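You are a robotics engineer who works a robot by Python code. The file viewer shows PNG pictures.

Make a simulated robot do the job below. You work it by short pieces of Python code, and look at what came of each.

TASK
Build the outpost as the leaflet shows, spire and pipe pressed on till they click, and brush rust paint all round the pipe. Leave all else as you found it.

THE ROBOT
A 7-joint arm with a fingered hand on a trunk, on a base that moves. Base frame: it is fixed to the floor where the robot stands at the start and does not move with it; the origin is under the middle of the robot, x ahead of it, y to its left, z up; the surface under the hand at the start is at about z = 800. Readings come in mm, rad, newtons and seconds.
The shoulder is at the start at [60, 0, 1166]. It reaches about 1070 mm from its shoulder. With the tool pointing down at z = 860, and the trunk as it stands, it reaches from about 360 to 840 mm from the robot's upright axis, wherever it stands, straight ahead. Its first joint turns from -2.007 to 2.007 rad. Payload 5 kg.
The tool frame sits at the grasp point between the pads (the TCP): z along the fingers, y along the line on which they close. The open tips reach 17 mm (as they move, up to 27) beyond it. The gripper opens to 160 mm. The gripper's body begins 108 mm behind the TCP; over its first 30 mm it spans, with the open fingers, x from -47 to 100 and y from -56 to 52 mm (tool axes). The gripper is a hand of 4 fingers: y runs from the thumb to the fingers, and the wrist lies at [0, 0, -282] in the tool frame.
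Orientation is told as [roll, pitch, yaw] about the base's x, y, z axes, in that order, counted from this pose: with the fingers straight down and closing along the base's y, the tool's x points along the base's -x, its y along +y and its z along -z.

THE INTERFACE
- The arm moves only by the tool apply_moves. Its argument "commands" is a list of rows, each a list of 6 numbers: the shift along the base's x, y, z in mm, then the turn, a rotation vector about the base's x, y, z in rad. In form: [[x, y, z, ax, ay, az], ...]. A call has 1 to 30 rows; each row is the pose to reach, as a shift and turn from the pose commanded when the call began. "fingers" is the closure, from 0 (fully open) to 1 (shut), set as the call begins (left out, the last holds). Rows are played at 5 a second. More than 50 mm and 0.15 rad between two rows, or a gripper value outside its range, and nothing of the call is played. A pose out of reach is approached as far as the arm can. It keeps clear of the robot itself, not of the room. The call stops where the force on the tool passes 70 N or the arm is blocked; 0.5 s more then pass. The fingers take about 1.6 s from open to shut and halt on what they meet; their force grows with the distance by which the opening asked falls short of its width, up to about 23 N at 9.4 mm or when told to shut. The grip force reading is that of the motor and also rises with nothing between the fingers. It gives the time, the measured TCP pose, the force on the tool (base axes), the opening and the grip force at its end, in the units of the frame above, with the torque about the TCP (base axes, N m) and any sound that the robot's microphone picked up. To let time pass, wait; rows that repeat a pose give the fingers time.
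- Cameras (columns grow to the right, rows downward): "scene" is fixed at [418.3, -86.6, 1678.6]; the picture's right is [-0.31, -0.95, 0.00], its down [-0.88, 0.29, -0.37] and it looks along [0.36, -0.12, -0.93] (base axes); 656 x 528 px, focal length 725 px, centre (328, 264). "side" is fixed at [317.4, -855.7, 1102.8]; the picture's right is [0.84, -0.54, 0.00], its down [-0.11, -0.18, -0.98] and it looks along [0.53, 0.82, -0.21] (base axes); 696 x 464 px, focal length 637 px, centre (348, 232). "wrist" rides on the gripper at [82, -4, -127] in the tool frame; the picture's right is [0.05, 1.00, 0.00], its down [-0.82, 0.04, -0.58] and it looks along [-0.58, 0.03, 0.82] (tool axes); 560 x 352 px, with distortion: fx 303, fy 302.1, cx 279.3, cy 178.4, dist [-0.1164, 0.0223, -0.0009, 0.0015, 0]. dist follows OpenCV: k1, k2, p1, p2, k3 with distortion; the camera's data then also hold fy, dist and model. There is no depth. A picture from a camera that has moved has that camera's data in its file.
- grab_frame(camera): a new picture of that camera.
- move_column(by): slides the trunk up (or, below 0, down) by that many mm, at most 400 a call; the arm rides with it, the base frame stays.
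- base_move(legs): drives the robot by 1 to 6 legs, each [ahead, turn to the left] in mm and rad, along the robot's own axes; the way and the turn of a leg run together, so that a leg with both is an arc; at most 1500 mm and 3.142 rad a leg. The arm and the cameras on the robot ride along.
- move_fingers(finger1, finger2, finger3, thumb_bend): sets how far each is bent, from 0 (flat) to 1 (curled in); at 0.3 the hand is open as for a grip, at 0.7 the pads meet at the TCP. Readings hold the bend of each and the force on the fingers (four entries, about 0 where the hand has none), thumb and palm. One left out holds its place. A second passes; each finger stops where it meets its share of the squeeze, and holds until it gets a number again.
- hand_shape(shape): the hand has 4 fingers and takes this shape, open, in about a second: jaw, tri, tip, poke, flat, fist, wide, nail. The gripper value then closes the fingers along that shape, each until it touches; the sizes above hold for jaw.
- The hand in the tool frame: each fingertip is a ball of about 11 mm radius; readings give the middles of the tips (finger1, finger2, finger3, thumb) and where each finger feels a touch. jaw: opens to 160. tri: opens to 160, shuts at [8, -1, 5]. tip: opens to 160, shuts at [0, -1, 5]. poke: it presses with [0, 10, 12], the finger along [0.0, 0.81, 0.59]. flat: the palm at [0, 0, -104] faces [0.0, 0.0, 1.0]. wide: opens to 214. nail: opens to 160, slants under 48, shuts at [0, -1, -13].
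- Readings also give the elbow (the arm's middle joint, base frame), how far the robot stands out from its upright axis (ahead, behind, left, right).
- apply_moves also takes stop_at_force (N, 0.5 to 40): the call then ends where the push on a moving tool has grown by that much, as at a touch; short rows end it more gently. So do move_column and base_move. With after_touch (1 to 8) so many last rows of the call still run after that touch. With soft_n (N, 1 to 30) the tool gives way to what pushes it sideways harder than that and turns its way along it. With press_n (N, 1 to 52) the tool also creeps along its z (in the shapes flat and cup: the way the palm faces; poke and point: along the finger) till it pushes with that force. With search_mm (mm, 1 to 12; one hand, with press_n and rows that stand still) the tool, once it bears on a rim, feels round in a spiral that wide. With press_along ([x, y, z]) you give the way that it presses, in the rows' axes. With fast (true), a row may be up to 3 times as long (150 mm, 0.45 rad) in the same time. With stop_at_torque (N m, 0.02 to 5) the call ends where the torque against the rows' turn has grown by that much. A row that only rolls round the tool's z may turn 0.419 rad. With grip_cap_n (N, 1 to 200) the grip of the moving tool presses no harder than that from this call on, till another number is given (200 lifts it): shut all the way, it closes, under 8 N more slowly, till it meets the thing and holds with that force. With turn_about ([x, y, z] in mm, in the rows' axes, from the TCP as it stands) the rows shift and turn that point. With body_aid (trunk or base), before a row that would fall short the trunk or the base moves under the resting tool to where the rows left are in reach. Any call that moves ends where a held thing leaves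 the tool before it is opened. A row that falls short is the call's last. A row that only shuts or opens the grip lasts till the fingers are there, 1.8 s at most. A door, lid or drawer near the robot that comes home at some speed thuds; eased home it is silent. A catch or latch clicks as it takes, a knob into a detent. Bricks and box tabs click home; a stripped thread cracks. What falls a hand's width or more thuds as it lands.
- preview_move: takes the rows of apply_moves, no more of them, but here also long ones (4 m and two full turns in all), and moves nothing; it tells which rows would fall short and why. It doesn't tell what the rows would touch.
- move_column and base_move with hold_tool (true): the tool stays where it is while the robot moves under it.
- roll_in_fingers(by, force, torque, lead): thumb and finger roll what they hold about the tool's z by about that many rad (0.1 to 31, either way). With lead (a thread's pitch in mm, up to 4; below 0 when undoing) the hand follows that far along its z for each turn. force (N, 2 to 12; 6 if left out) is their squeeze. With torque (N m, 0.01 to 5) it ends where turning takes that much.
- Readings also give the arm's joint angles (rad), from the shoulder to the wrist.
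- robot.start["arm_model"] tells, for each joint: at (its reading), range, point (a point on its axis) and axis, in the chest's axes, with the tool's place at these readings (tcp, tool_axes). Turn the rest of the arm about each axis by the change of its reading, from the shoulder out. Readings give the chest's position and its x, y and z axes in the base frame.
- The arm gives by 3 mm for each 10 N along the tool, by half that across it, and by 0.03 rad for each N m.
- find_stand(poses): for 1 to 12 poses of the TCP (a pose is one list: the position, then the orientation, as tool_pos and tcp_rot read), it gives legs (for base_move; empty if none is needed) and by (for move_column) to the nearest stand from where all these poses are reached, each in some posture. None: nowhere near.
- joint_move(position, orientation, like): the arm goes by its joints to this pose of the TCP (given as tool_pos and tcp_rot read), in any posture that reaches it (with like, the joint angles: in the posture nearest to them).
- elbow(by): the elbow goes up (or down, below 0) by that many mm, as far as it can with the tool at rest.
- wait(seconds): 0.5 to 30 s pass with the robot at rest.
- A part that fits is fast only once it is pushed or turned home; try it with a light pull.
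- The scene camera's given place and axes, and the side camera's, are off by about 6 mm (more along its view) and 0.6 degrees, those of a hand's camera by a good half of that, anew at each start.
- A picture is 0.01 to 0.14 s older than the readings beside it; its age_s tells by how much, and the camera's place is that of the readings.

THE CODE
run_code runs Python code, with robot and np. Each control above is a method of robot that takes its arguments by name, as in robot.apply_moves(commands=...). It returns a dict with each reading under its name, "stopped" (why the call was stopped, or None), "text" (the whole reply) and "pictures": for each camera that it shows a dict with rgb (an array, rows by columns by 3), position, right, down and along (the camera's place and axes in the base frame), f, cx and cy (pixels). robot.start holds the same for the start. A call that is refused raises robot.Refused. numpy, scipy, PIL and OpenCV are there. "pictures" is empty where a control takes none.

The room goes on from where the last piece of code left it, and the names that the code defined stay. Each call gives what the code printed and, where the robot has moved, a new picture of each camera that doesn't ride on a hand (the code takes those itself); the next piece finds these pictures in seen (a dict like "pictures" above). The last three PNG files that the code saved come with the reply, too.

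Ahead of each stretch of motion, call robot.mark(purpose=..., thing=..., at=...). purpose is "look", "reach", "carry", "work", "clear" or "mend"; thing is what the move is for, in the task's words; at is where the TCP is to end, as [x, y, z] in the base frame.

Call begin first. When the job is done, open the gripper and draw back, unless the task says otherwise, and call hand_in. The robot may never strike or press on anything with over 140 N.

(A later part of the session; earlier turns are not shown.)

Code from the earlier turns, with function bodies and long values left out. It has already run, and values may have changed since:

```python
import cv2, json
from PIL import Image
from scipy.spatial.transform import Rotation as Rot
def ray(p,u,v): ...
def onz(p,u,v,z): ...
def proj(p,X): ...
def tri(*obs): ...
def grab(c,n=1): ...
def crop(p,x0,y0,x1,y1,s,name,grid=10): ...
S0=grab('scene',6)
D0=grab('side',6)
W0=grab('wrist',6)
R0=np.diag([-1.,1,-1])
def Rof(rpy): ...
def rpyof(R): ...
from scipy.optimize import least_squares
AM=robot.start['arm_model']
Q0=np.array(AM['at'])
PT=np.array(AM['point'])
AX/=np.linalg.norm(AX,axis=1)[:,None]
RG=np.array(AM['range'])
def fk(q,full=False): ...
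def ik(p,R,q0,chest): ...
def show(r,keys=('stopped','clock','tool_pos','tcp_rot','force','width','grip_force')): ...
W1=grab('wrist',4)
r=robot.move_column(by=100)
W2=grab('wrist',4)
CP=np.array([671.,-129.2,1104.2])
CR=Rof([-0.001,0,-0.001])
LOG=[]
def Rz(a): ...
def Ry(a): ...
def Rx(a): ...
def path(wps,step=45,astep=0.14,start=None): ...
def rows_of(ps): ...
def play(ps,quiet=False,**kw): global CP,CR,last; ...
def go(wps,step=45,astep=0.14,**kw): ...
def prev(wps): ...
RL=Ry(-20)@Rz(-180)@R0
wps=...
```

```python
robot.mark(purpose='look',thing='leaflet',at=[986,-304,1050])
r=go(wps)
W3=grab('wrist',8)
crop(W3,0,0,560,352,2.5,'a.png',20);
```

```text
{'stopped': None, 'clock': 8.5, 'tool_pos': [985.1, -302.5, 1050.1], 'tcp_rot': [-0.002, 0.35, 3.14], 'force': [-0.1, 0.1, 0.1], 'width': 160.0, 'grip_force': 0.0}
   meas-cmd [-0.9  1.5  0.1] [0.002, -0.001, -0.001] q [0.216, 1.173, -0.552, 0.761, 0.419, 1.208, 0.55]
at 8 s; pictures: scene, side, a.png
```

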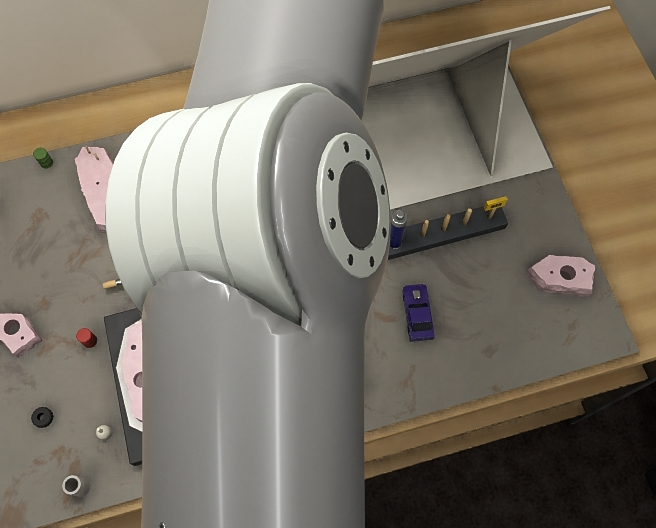

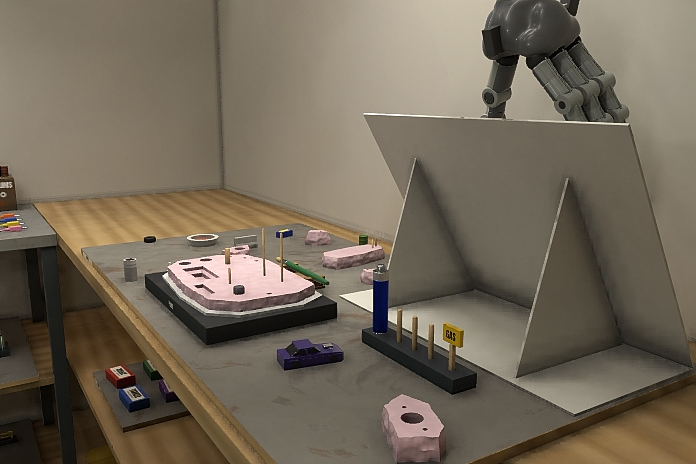

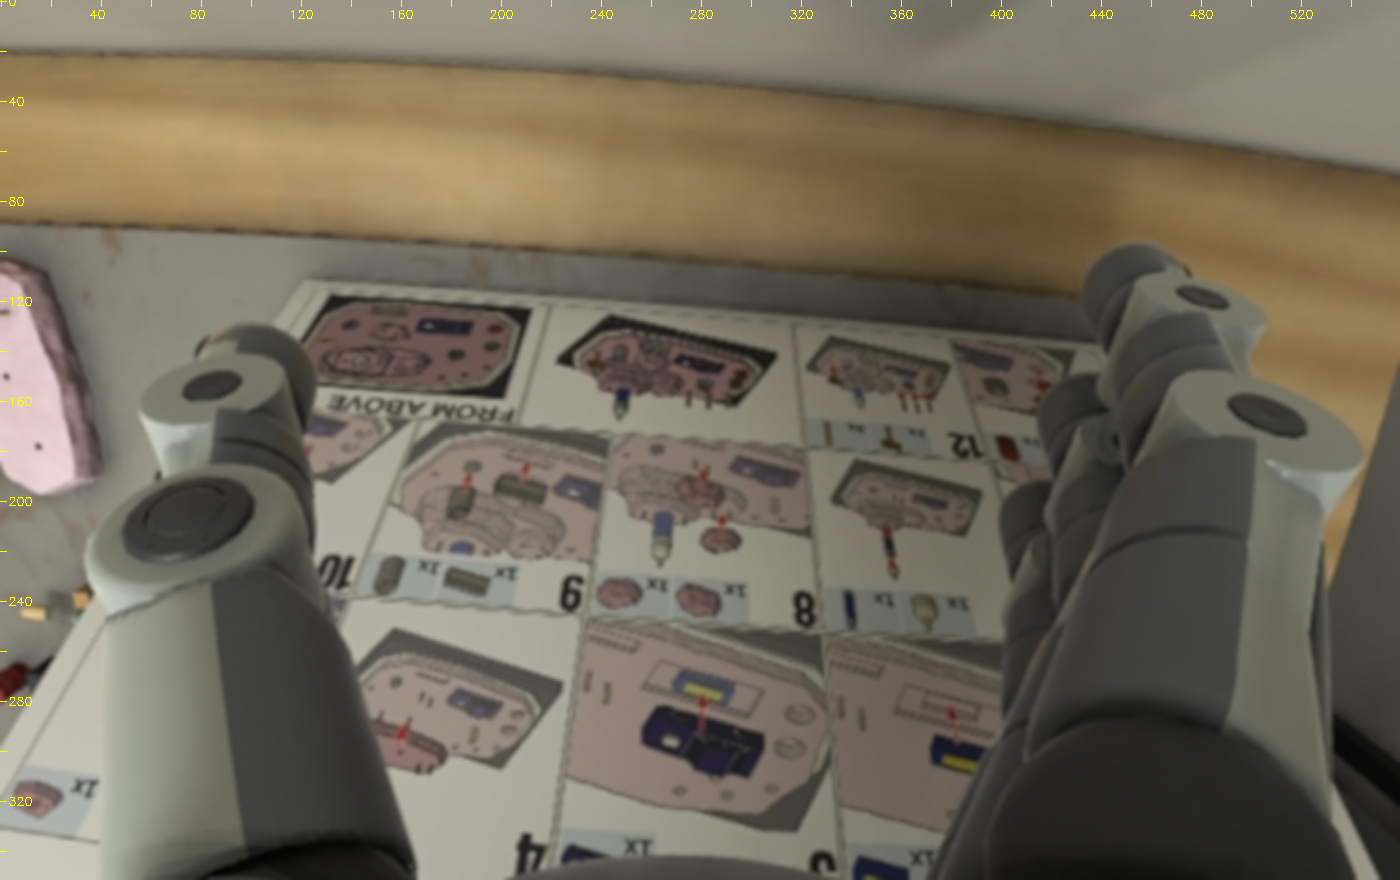

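```python
print(onz(W3,122,112,804),onz(W3,430,137,804))
print(tri((W2,291,302.5),(D0,364,114)),tri((W2,291,302.5),(S0,211,102)))
print(onz(W2,289,134,803),onz(W2,32,117,803),onz(W1,291,170,803))
BL=onz(W3,122,112,804)
eu=np.array([np.sin(np.radians(1.8)),np.cos(np.radians(1.8)),0]) # leaflet's right (seen from the wall) = +y
nh=np.array([eu[1],-eu[0],0])
TL=np.array([840,-101,1074.])
ev=-(TL-BL);ev-=eu*(ev@eu);Hh=np.linalg.norm(ev);ev/=Hh;print(Hh,ev)
O=BL-ev*Hh-eu*420
def rect(p,s=3,O=O,u0=-10,u1=430,v0=-10,v1=325):
    U,V=np.meshgrid(np.arange(u0,u1,1/s),np.arange(v0,v1,1/s))
    X=O+U[...,None]*eu+V[...,None]*ev
    c=(X.reshape(-1,3)-p['position']);c=np.stack([c@p['right'],c@p['down'],c@p['along']],1)
    x=c[:,0]/c[:,2];y=c[:,1]/c[:,2];r2=x*x+y*y;k1,k2,p1,p2,_=p['dist'];f=1+k1*r2+k2*r2*r2
    uu=(x*f+2*p1*x*y+p2*(r2+2*x*x))*p['f']+p['cx'];vv=(y*f+p1*(r2+2*y*y)+2*p2*x*y)*p['fy']+p['cy']
    return cv2.remap(p['rgb'],uu.reshape(U.shape).astype('f4'),vv.reshape(U.shape).astype('f4'),cv2.INTER_CUBIC)
def enh(im,g=1.5,sig=4,a=1.0):
    f=im.astype('f4');f=f+a*(f-cv2.GaussianBlur(f,(0,0),sig));return np.clip(f*g,0,255).astype('u1')
Image.fromarray(enh(rect(W3),1.45)).save('a.png')
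```

```text
[991.8 -99.8 804. ] [ 977.  -511.7  804. ]
(array([ 829.4, -110.3, 1077.4]), array([1.7, 1.7])) (array([ 861.4, -106.5, 1058.8]), array([1.4, 1.4]))
[ 803.9 -107.2  803. ] [ 788.2 -527.6  803. ] [ 805.1 -108.9  803. ]
309.6667857541955 [ 0.5 -0.  -0.9]
at 8 s; pictures: a.png
```

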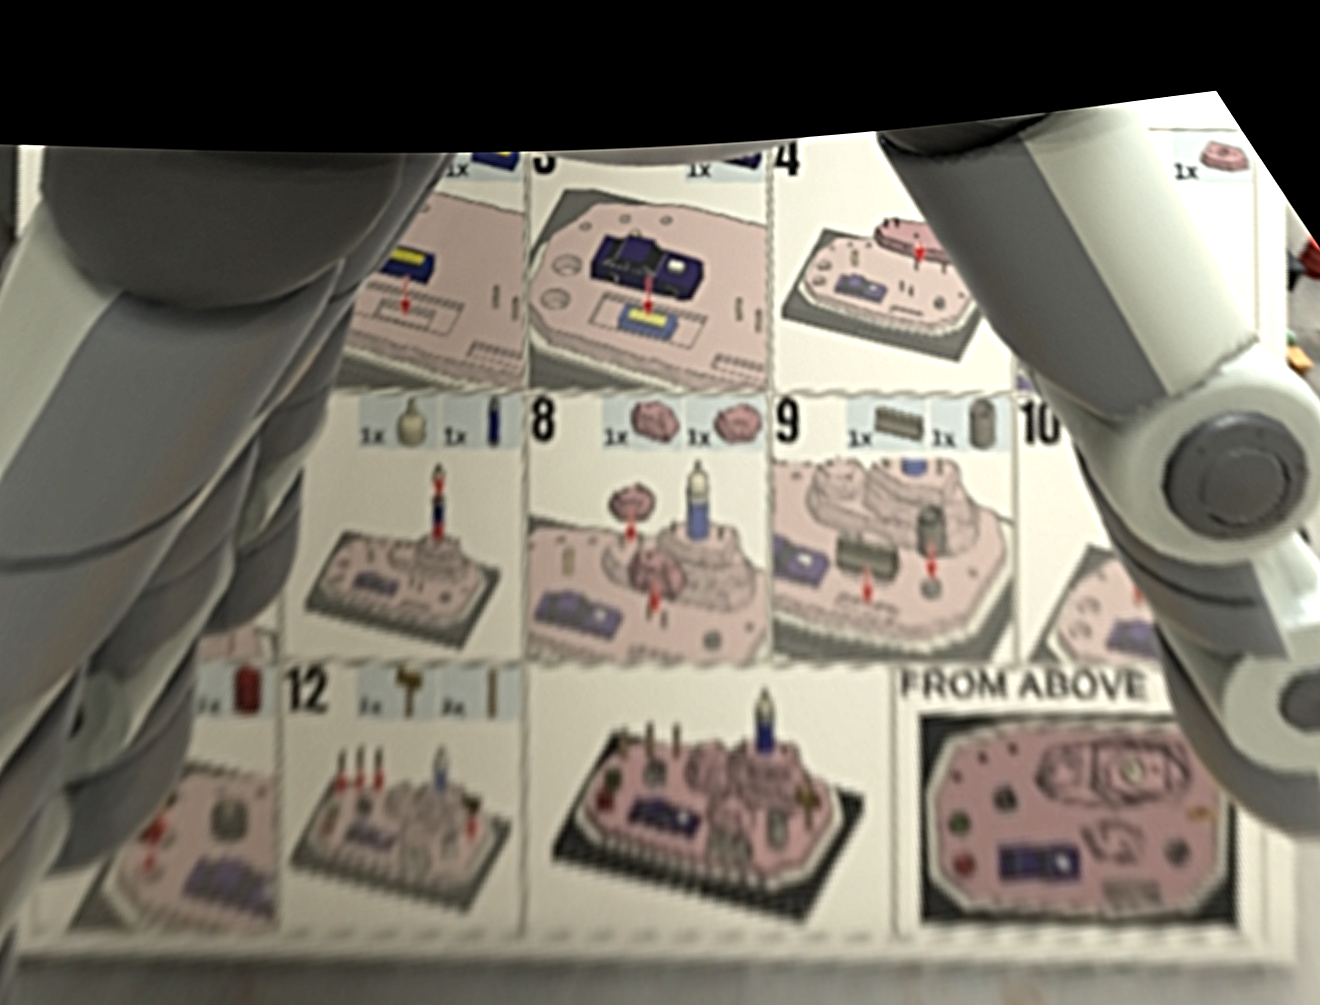

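```python
print('wall',onz(W3,2,21,800),onz(W3,280,33,800),onz(W3,557,68,800))
# camera in tool frame, exact from readings
Rt=Rof(last['tcp_rot']);Pt=np.array(last['tool_pos'])
CAMP=Rt.T@(W3['position']-Pt);CAMR=Rt.T@np.stack([W3['right'],W3['down'],W3['along']],1)
print(CAMP,np.round(CAMR,3).tolist())
def lookat(cam,tgt,downhint):
    a=np.array(tgt,float)-cam;a/=np.linalg.norm(a);d=np.array(downhint,float);d=d-a*(d@a);d/=np.linalg.norm(d);r=np.cross(d,a)
    R=np.stack([r,d,a],1)@CAMR.T;R=Rot.from_matrix(R).as_matrix()
    return np.array(cam)-R@CAMP,R
HB=np.array([[x,y,z] for x in(-45,45) for y in(-106,101) for z in(17,-60)]+[[x,y,z] for x in(-60,50) for y in(-56,56) for z in(-108,-200)]+[[112,y,z] for y in(-25,25) for z in(-110,-160)])
nb=np.cross(ev,eu);nb*=np.sign(nb[0])
for cam,uv in [([1035,-360,1160],(100,135)),([1030,-215,1150],(320,135))]:
    tgt=O+uv[0]*eu+uv[1]*ev
    p,R=lookat(np.array(cam,float),tgt,-ev)
    H=p+HB@R.T
    q,e=ik(p,R,np.array(last['joint angles']),np.array([141,0,1265]))
    print(p,np.round(rpyof(R),2).tolist(),'dist',np.linalg.norm(tgt-cam),'maxx',H[:,0].max(),'board clr',((H-O)@nb).min(),np.round(q,2).tolist(),e)
    prev([(p,R)])
```

```text
wall [1109.    66.8  800. ] [1095.8 -302.8  800. ] [1085.1 -689.4  800. ]
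[  82.4   -3.2 -129. ] [[0.051, -0.814, -0.578], [0.999, 0.042, 0.029], [0.0, -0.579, 0.815]]
[ 956.9 -392.8 1032.5] [0.13, 0.0, -2.99] dist 252.97722820626092 maxx 1068.988595105891 board clr 19.203531865134195 [0.38, 1.44, -0.72, 0.2, 0.11, 1.66, 0.41] 34.55244175002201
would fall short: row 1 (row 1: the arm is stretched; short by 57.0 mm and 0.244 rad; no clear posture reaches the last pose from here; it does with the base 200.0 mm ahead and 0.0 to the left; it does with the tool turned by [0.087, -0.506, 0.07] rad about the base axes; with body_aid the robot looks for a place from which the rows are in reach)
fingertips at the last pose, as now bent (base frame): [[1000.0, -477.0, 1039.0], [971.0, -482.0, 1039.0], [941.0, -486.0, 1039.0], [943.0, -303.0, 1017.0]]
[ 952.8 -202.6 1018.4] [-0.03, 0.03, 3.0] dist 232.25863797934394 maxx 1063.0467206594042 board clr 14.954752876264502 [0.1, 1.3, -0.67, 0.56, 0.2, 1.64, 0.77] 0.04667798829045471
every row is in reach
fingertips at the last pose, as now bent (base frame): [[970.0, -296.0, 1011.0], [940.0, -291.0, 1010.0], [911.0, -287.0, 1009.0], [966.0, -111.0, 1018.0]]
at 8 s; pictures: scene, side
```

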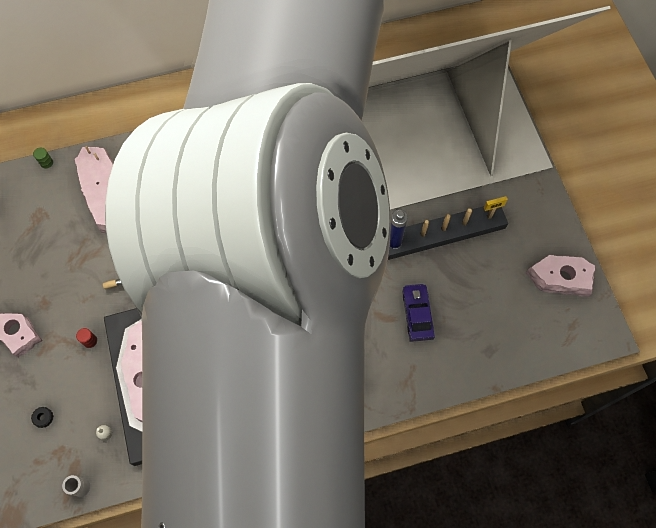

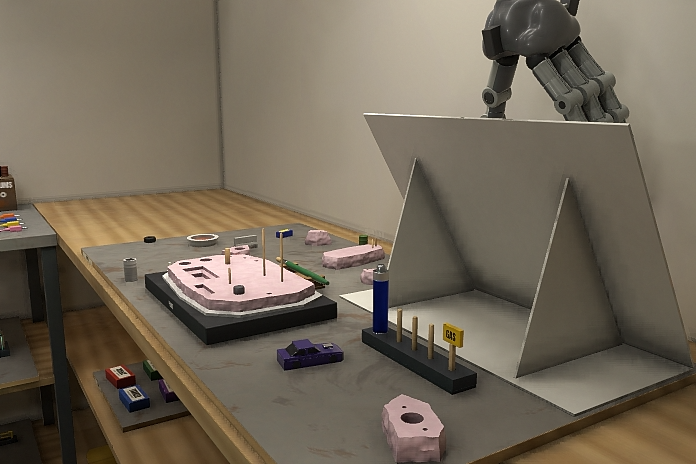

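```python
CAMP=np.array([82,-3.6,-127.])
def camof(p,R):
    M=R@CAMR;d=dict(W3);d['position']=p+R@CAMP;d['right'],d['down'],d['along']=M.T;return d
from scipy.optimize import minimize
def cost(x,reg):
    p=x[:3];R=Rot.from_rotvec(x[3:]/300).as_matrix()@RL
    c=camof(p,R);pts=np.array([O+u*eu+v*ev for u in reg[:2] for v in reg[2:]])
    uv=proj(c,pts);H=p+HB@R.T
    lo=np.interp(uv[:,1],[0,120,130,240,340],[20,20,130,135,170]);hi=np.interp(uv[:,1],[0,90,100,200,300,350],[540,540,430,396,396,370])
    pen=np.maximum(0,lo-uv[:,0]).sum()+np.maximum(0,uv[:,0]-hi).sum()+np.maximum(0,8-uv[:,1]).sum()+np.maximum(0,uv[:,1]-338).sum()
    w=p-282*R[:,2];reach=np.linalg.norm(w-[201,0,1265])
    pen+=3*max(0,reach-768)+3*max(0,H[:,0].max()-1060)+3*max(0,30-((H-O)@nb).min())
    a=abs(cv2.contourArea(uv[[0,1,3,2]].astype('f4')))
    return pen-np.sqrt(a)*0.5
VW=[]
for reg in [(5,170,0,295),(250,415,0,295)]:
    best=None
    for k in range(6):
        x0=np.r_[970,-320 if reg[0]<100 else -220,1050,0,0,0]+np.random.randn(6)*15
        s=minimize(cost,x0,args=(reg,),method='Powell');s=minimize(cost,s.x,args=(reg,),method='Nelder-Mead',options=dict(maxfev=3000))
        if best is None or s.fun<best.fun:best=s
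    p=best.x[:3];R=Rot.from_rotvec(best.x[3:]/300).as_matrix()@RL;VW.append((p,R));H=p+HB@R.T
    print(best.fun,p,np.round(rpyof(R),2).tolist(),camof(p,R)['position'],H[:,0].max(),((H-O)@nb).min())
    print(proj(camof(p,R),[O+u*eu+v*ev for u in reg[:2] for v in reg[2:]]))
prev(VW)
```

```text
-109.97053615855351 [ 937.3 -422.1 1099.6] [0.76, 0.08, 3.08] [1017.7 -336.6 1194.9] 1049.8150534550323 30.968846629894152
[[333.7 218.5]
 [172.3  30. ]
 [171.4 338. ]
 [ 20.   57.1]]
-117.7407753718996 [ 937.8 -183.6 1061.6] [-0.05, -0.01, 3.12] [1020.5 -187.7 1188.1] 1051.1847295263858 32.43921287648989
[[392.3 307.2]
 [367.2  18.8]
 [152.  288.5]
 [219.7   8. ]]
every row is in reach
fingertips at the last pose, as now bent (base frame): [[966.0, -274.0, 1052.0], [936.0, -273.0, 1052.0], [906.0, -272.0, 1052.0], [940.0, -91.0, 1062.0]]
at 8 s; pictures: scene, side
```

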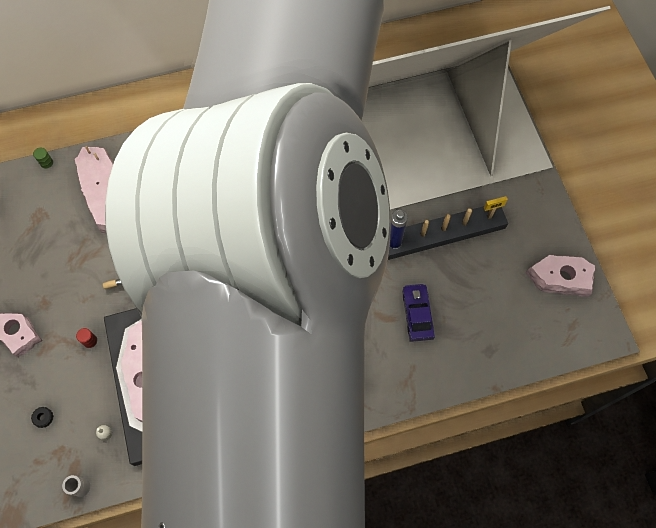

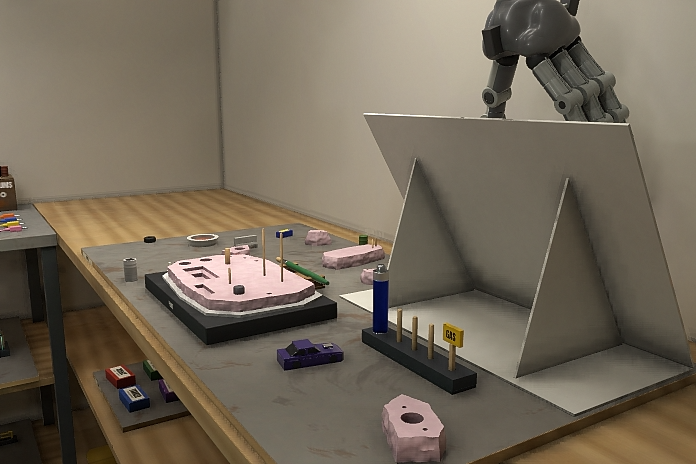

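```python
reg=(5,150,5,290)
f=lambda x:cost(x,reg)+0.12*np.linalg.norm(x[3:])
best=min((minimize(f,minimize(f,np.r_[960,-380,1070,0,0,0]+np.random.randn(6)*15,method='Powell').x,method='Nelder-Mead',options=dict(maxfev=3000)) for k in range(6)),key=lambda s:s.fun)
p=best.x[:3];R=Rot.from_rotvec(best.x[3:]/300).as_matrix()@RL;H=p+HB@R.T
print(best.fun,p,np.round(rpyof(R),2).tolist(),camof(p,R)['position'],H[:,0].max(),((H-O)@nb).min())
print(proj(camof(p,R),[O+u*eu+v*ev for u in reg[:2] for v in reg[2:]]))
VW[0]=(p,R)
prev(VW)
for pp,RR in path(VW):
    H=pp+HB@RR.T;print(round(H[:,0].max()),round(((H-O)@nb).min()),end=' | ')
```

```text
-98.4224446403895 [ 921.6 -436.  1072.8] [0.01, 0.33, 3.13] [ 958.1 -432.  1219.4] 992.2293262723537 30.055334184025547
[[390.5 310.5]
 [337.4  83.7]
 [155.9 299.8]
 [223.5  75.4]]
every row is in reach
fingertips at the last pose, as now bent (base frame): [[966.0, -274.0, 1052.0], [936.0, -273.0, 1052.0], [906.0, -272.0, 1052.0], [940.0, -91.0, 1062.0]]
1038 61 | 1023 51 | 1008 40 | 992 30 | 1003 30 | 1013 31 | 1023 32 | 1033 33 | 1042 33 | 1051 32 |
at 8 s; pictures: scene, side
```

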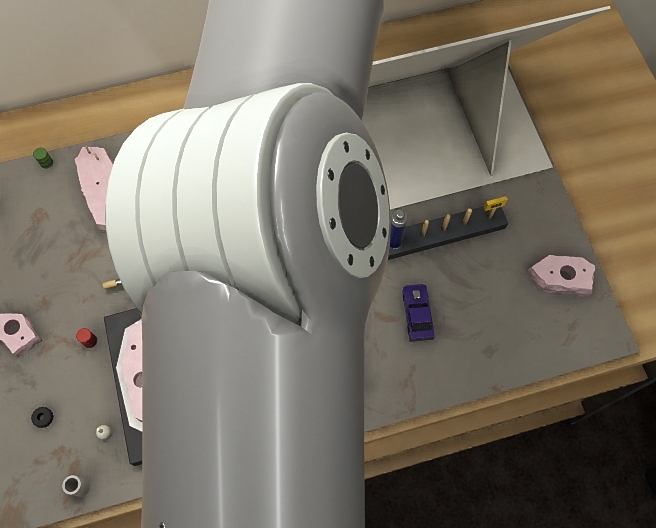

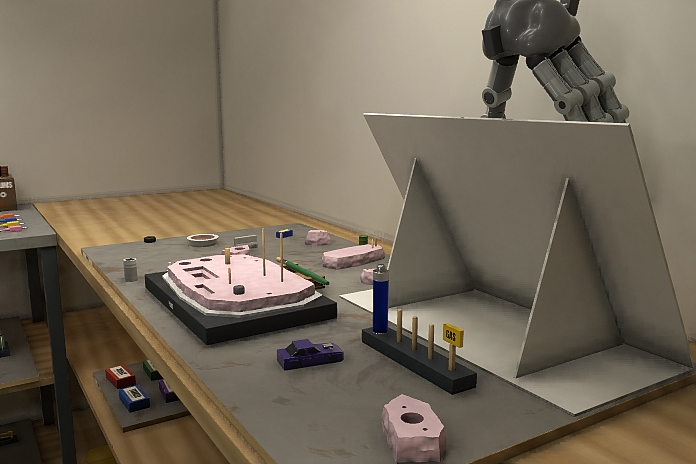

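```python
robot.mark(purpose='look',thing='leaflet',at=[922,-436,1073])
r=go([VW[0]])
W4=grab('wrist',10)
rr=robot.grab_frame(camera='wrist');print(rr.keys(),rr.get('tool_pos'))
crop(W4,100,40,460,352,3,'a.png',20)
Image.fromarray(enh(rect(W4,4,u1=230),1.45,5)).save('b.png')
```

```text
{'stopped': None, 'clock': 9.7, 'tool_pos': [920.0, -434.2, 1075.2], 'tcp_rot': [0.003, 0.334, 3.134], 'force': [0.5, 0.8, -0.3], 'width': 160.0, 'grip_force': 0.1}
   meas-cmd [-1.6  1.8  2.4] [0.002, -0.004, 0.001] q [0.443, 1.192, -0.532, 0.635, 0.361, 1.36, 0.368]
dict_keys(['stopped', 'text', 'taken', 'pictures']) None
at 10 s; pictures: scene, side, a.png, b.png
```

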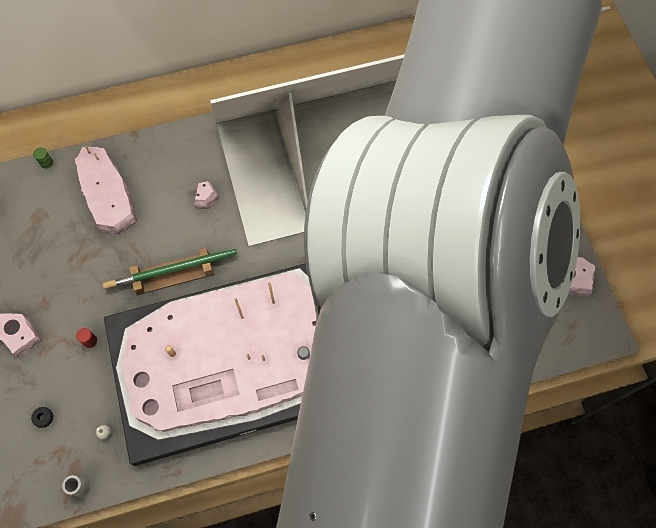

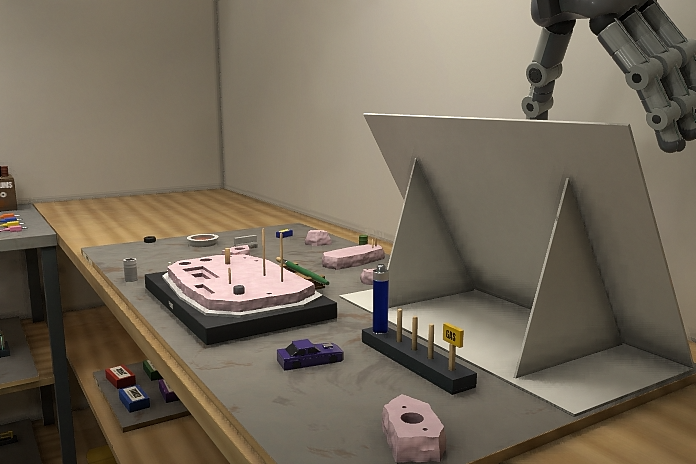

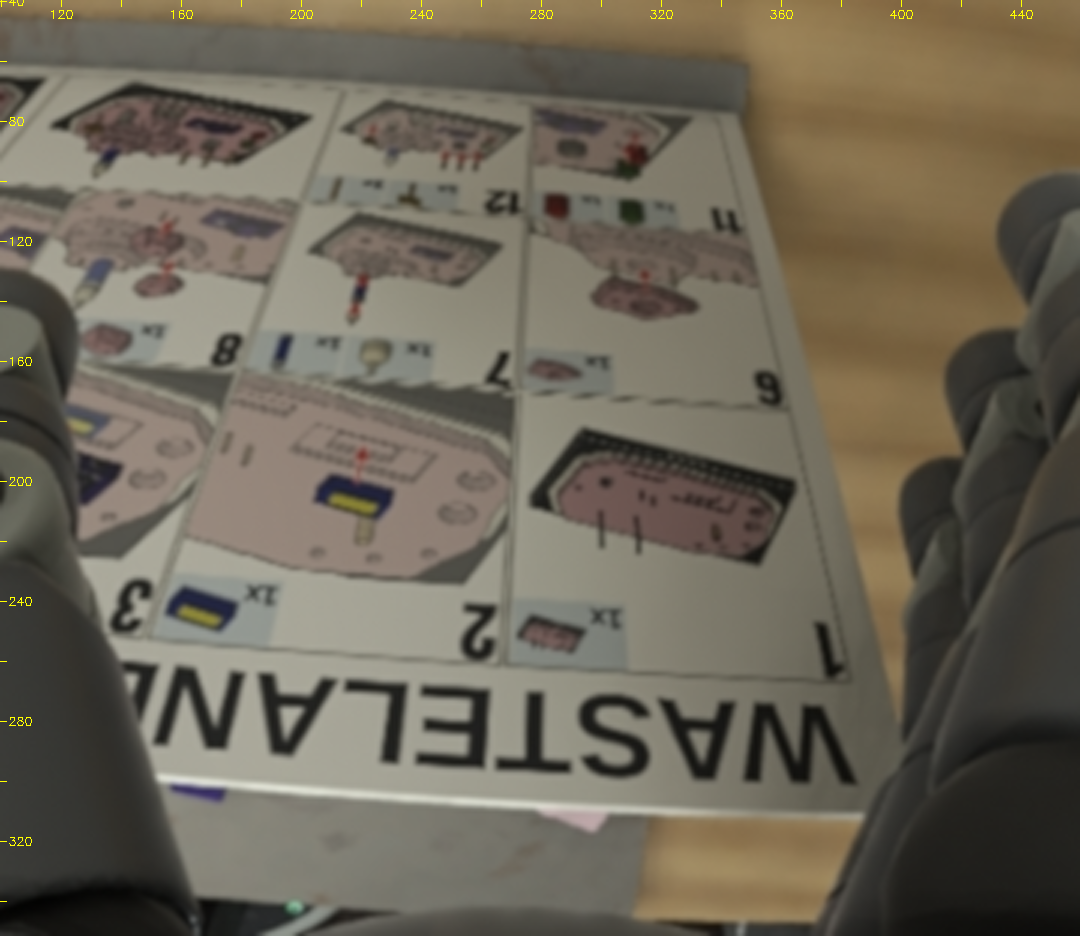

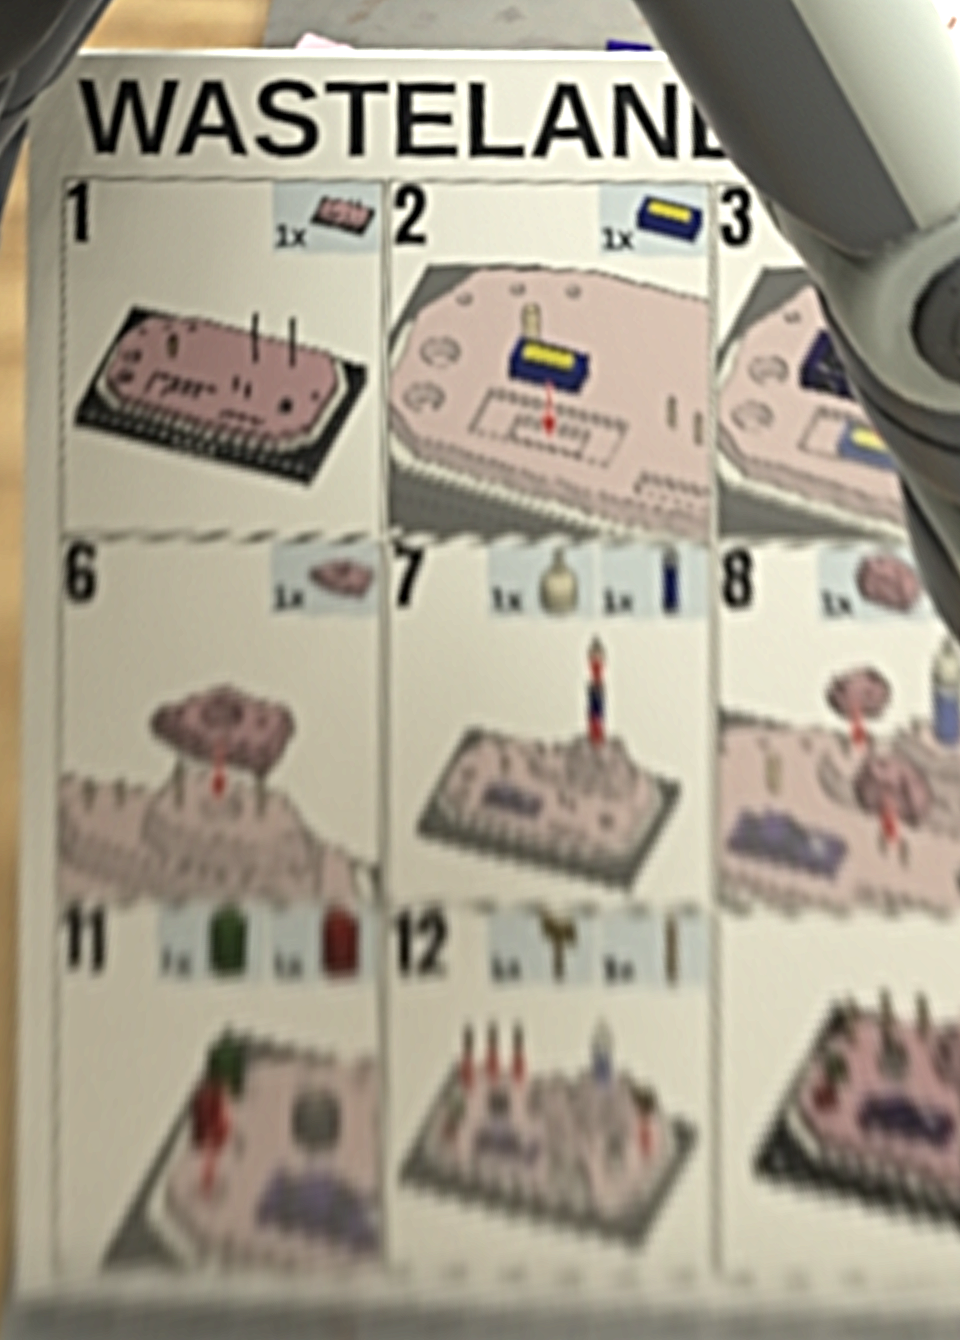

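```python
S1=grab('scene',8)
def toolof(p):
    R=np.stack([p['right'],p['down'],p['along']],1)@CAMR.T
    return p['position']-R@CAMP,R
print(toolof(W4)[0],CP)
robot.mark(purpose='look',thing='leaflet',at=[938,-184,1062])
r=go([VW[1]])
W5=grab('wrist',10)
print(toolof(W5)[0],CP)
crop(W5,100,0,460,352,3,'a.png',20)
Image.fromarray(enh(rect(W5,4,u0=160,u1=440),1.45,5)).save('b.png')
```

```text
[ 921.8 -432.9 1075.8] [ 921.6 -436.  1072.8]
{'stopped': None, 'clock': 11.3, 'tool_pos': [937.4, -185.3, 1061.5], 'tcp_rot': [-0.039, -0.002, 3.116], 'force': [0.1, 0.1, -0.2], 'width': 160.0, 'grip_force': 0.1}
   meas-cmd [-0.4 -1.7 -0.1] [-0.007, -0.004, -0.003] q [0.066, 1.208, -0.649, 0.639, 0.119, 1.716, 0.625]
[ 935.4 -185.8 1061.9] [ 937.8 -183.6 1061.6]
at 11 s; pictures: scene, side, a.png, b.png
```

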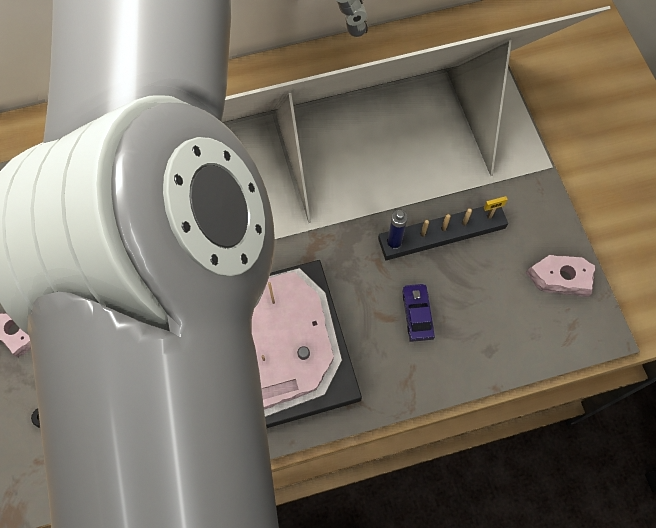

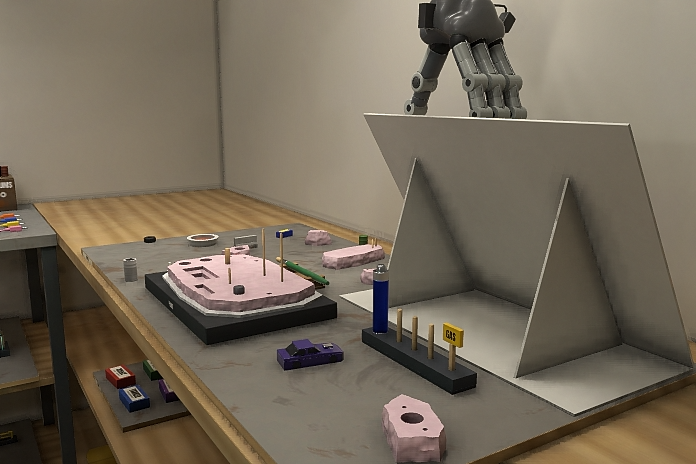

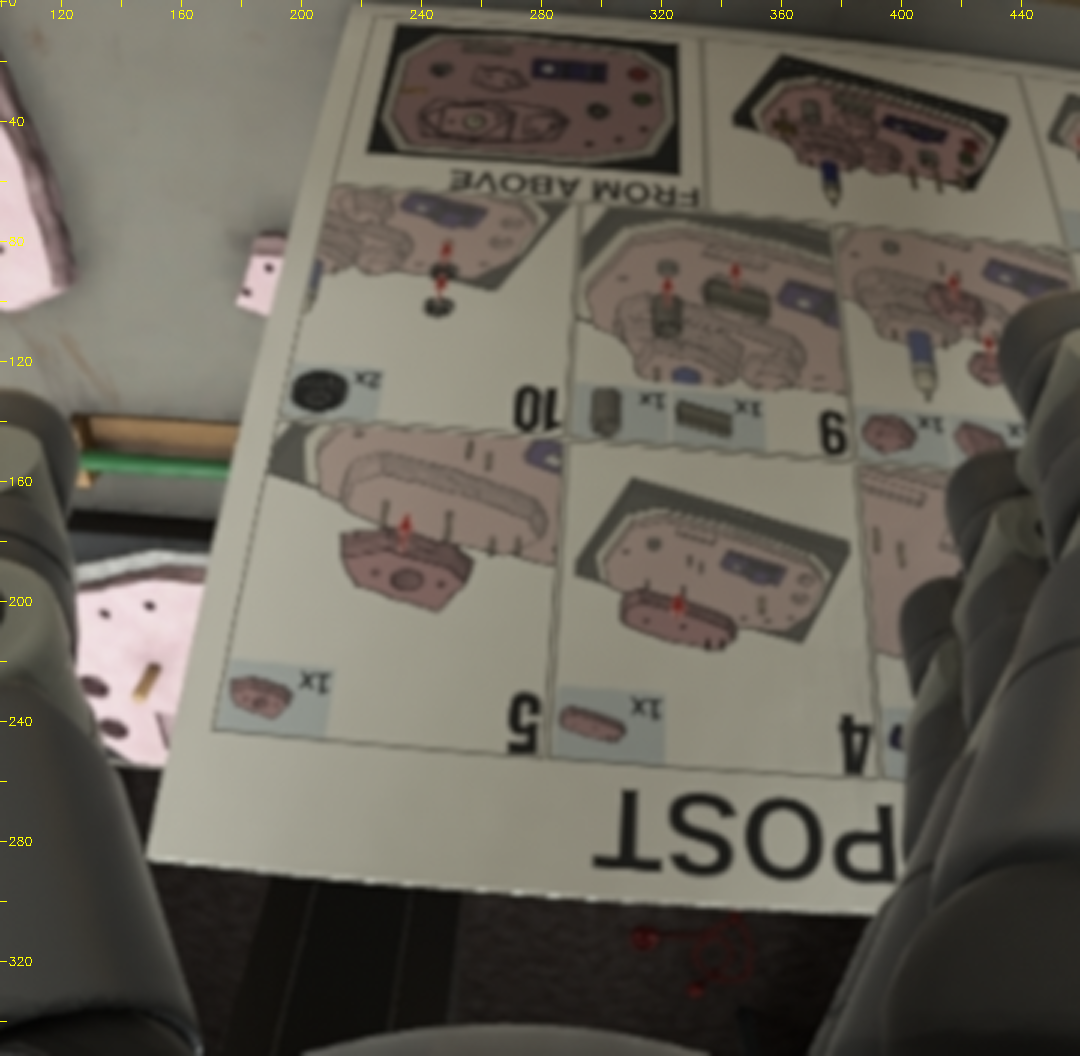

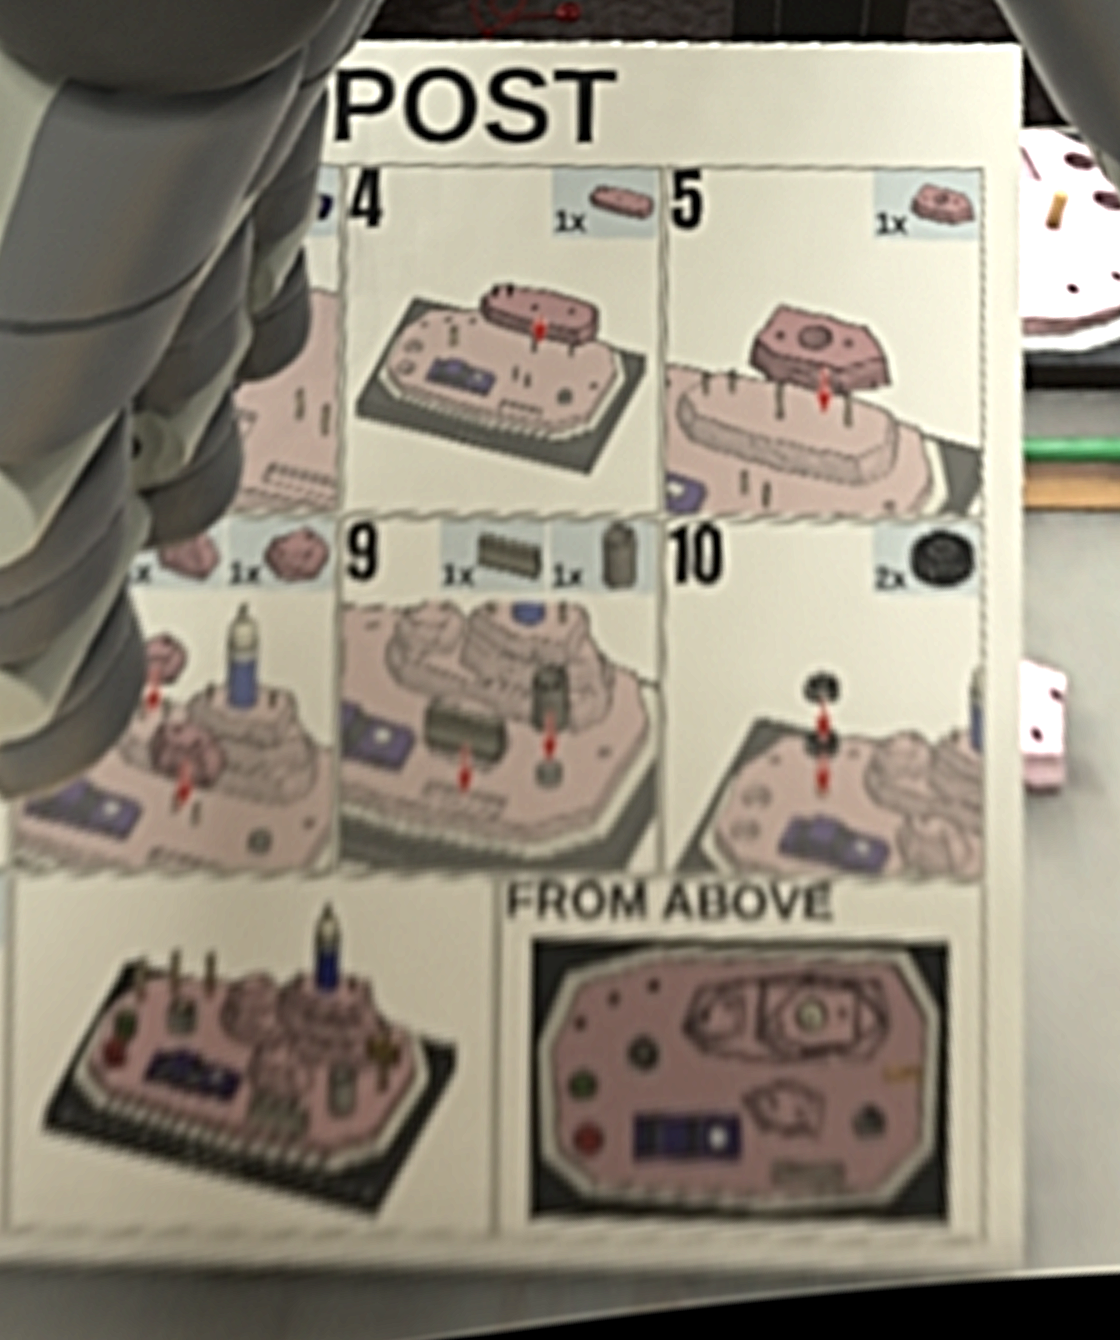

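```python
def decon(p,sig=1.1,lam=0.012):
    im=p['rgb'].astype('f8');pad=20;im=np.pad(im,((pad,pad),(pad,pad),(0,0)),mode='reflect')
    fy=np.fft.fftfreq(im.shape[0])[:,None];fx=np.fft.fftfreq(im.shape[1])[None]
    Hf=np.exp(-2*np.pi**2*sig**2*(fx**2+fy**2))
    G=Hf/(Hf**2+lam)*(1+lam)
    out=np.stack([np.fft.ifft2(np.fft.fft2(im[...,c])*G).real for c in range(3)],2)[pad:-pad,pad:-pad]
    q=dict(p);q['rgb']=np.clip(out,0,255).round().astype('u1');return q
W5=grab('wrist',40)
def big(p,u0,u1,v0,v1,s,g=1.6):
    return np.clip(rect(decon(p,1.1,0.006),s,u0=u0,u1=u1,v0=v0,v1=v1).astype('f4')*g,0,255).astype('u1')
Image.fromarray(big(W5,280,410,205,300,10,1.9)).save('a.png')
Image.fromarray(big(W5,240,410,28,122,8,1.5)).save('b.png')
Image.fromarray(np.hstack([big(W4,0,90,120,220,7),big(W3,160,250,120,220,7)])).save('c.png')
```

```text
at 11 s; pictures: a.png, b.png, c.png
```

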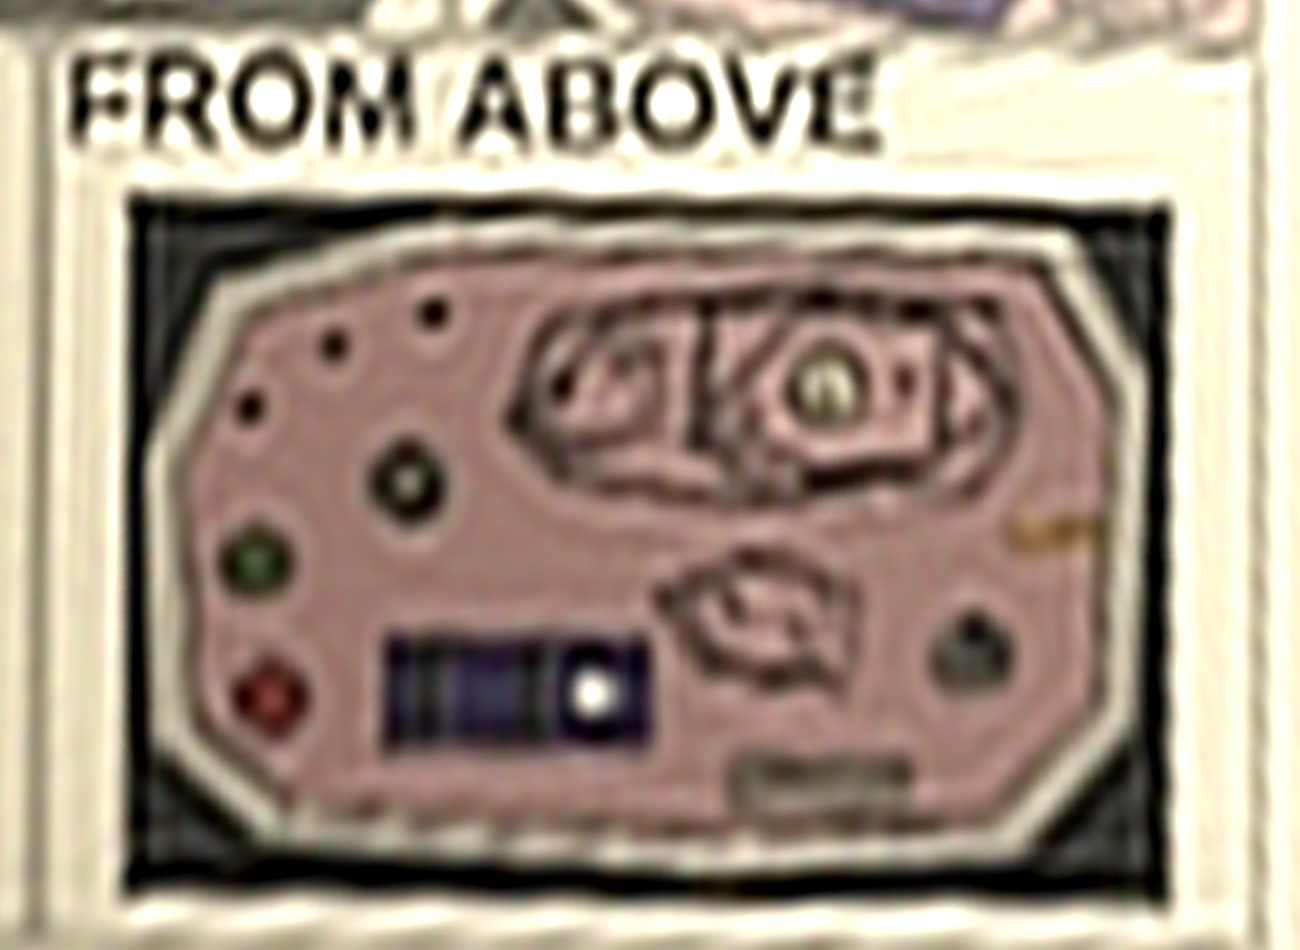

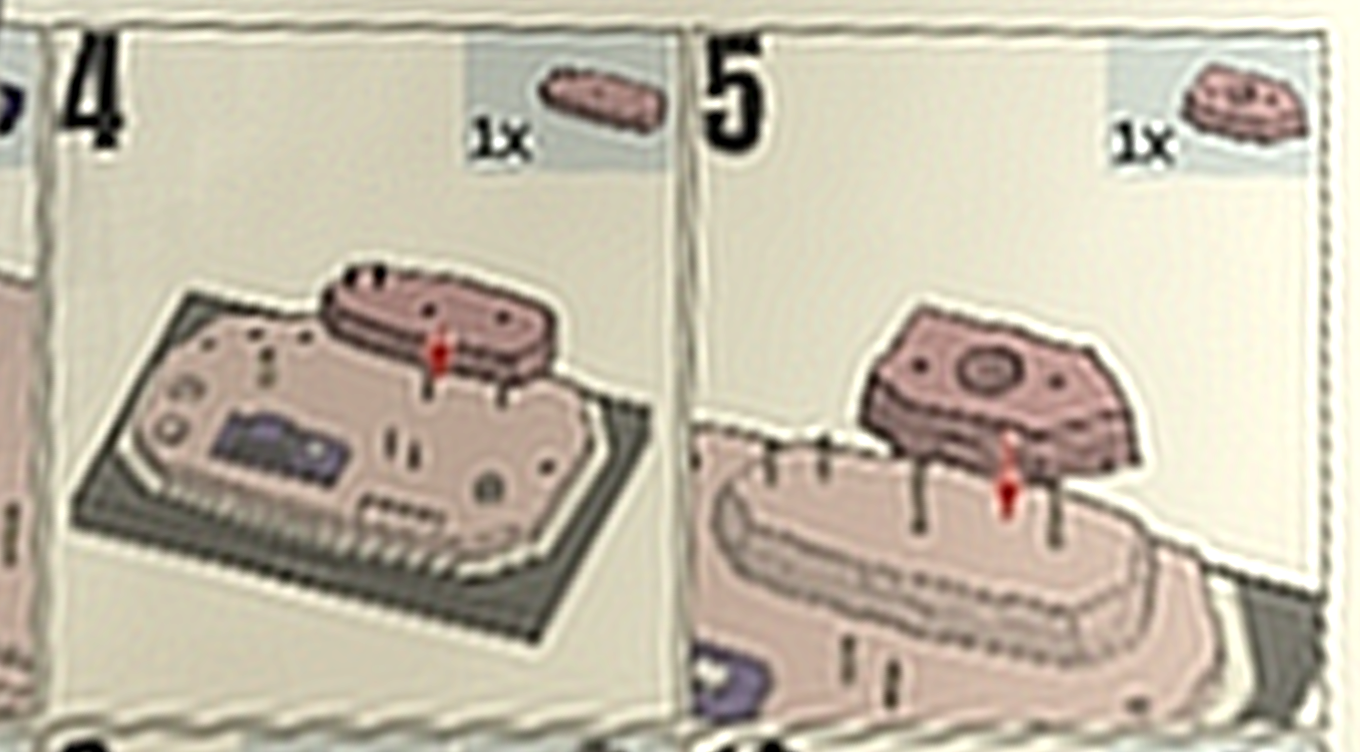

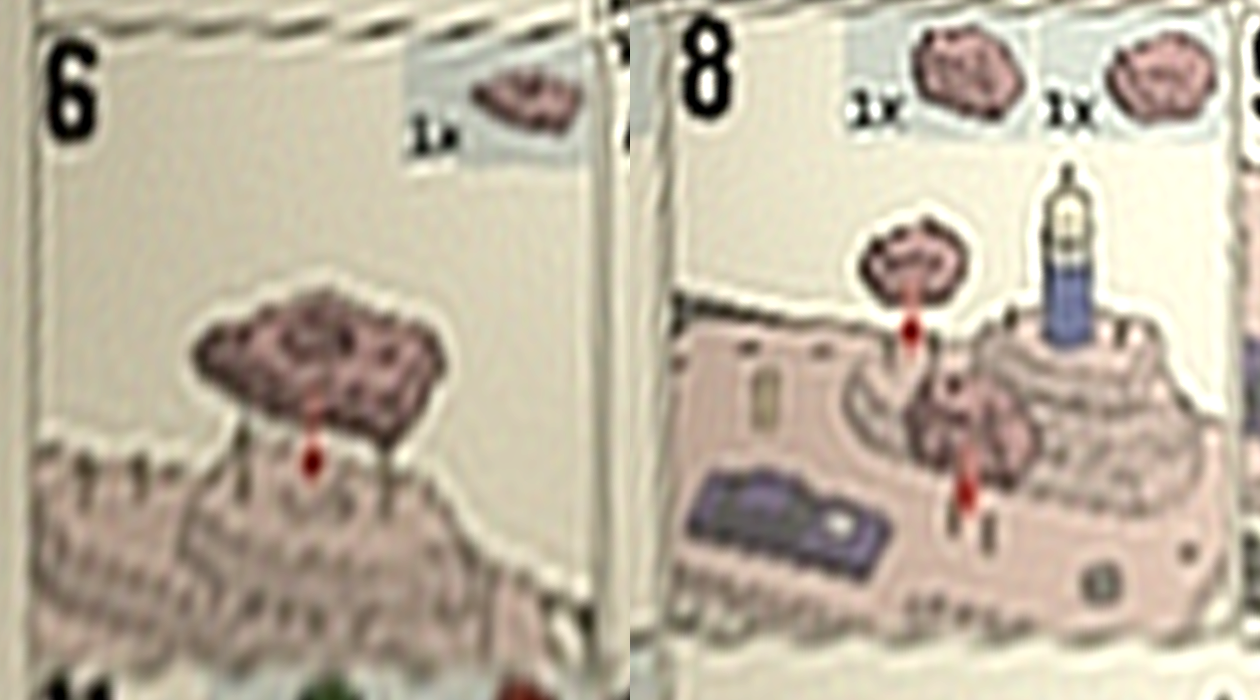

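```python
for nm,uv in dict(cell=(283.5,235.5),rockL=(317,243),barrier=(245,247),dish=(202,243.5),tyre2=(149,241),green=(362.5,245),pipe=(130,280.5),slab3=(237,254)).items(): print(nm,onz(D0,*uv,802))
for nm,uv in dict(green=(47,163),red=(89,342),tyre1=(43,418),spire=(105,433),pipe=(78,488),slab1=(108,196),rockS=(207,198),slab2=(565,277),car=(418,315),slab3=(12,330)).items(): print(nm,onz(S0,*uv,802))
print('dish W',onz(W0,552,238,812),onz(W2,558,133,812))
print('cell',tri((W1,533,243),(D0,284,231)))
crop(W0,400,100,560,300,5,'a.png');crop(S1,90,250,340,480,5,'b.png');crop(W3,0,80,140,330,5,'c.png');
```

```text
cell [938.7 359.3 802. ]
rockL [963.7 257.4 802. ]
barrier [824.1 305.9 802. ]
dish [762.4 382.8 802. ]
tyre2 [677.2 465.4 802. ]
green [1032.7  191.3  802. ]
pipe [567.  190.5 802. ]
slab3 [787.4 260.9 802. ]
green [1017.1  127.7  802. ]
red [746.5 121.1 802. ]
tyre1 [670.2 191.5 802. ]
spire [629.8 124.2 802. ]
pipe [577.4 166.4 802. ]
slab1 [940.8  57.7 802. ]
rockS [896.6 -69.1 802. ]
slab2 [ 643.2 -481.5  802. ]
car [ 653.3 -282.4  802. ]
slab3 [791.7 210.2 802. ]
dish W [773.5 342.2 812. ] [767.4 341.9 812. ]
cell (array([902.2, 282. , 831. ]), array([1.7, 1.7]))
at 11 s; pictures: a.png, b.png, c.png
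```

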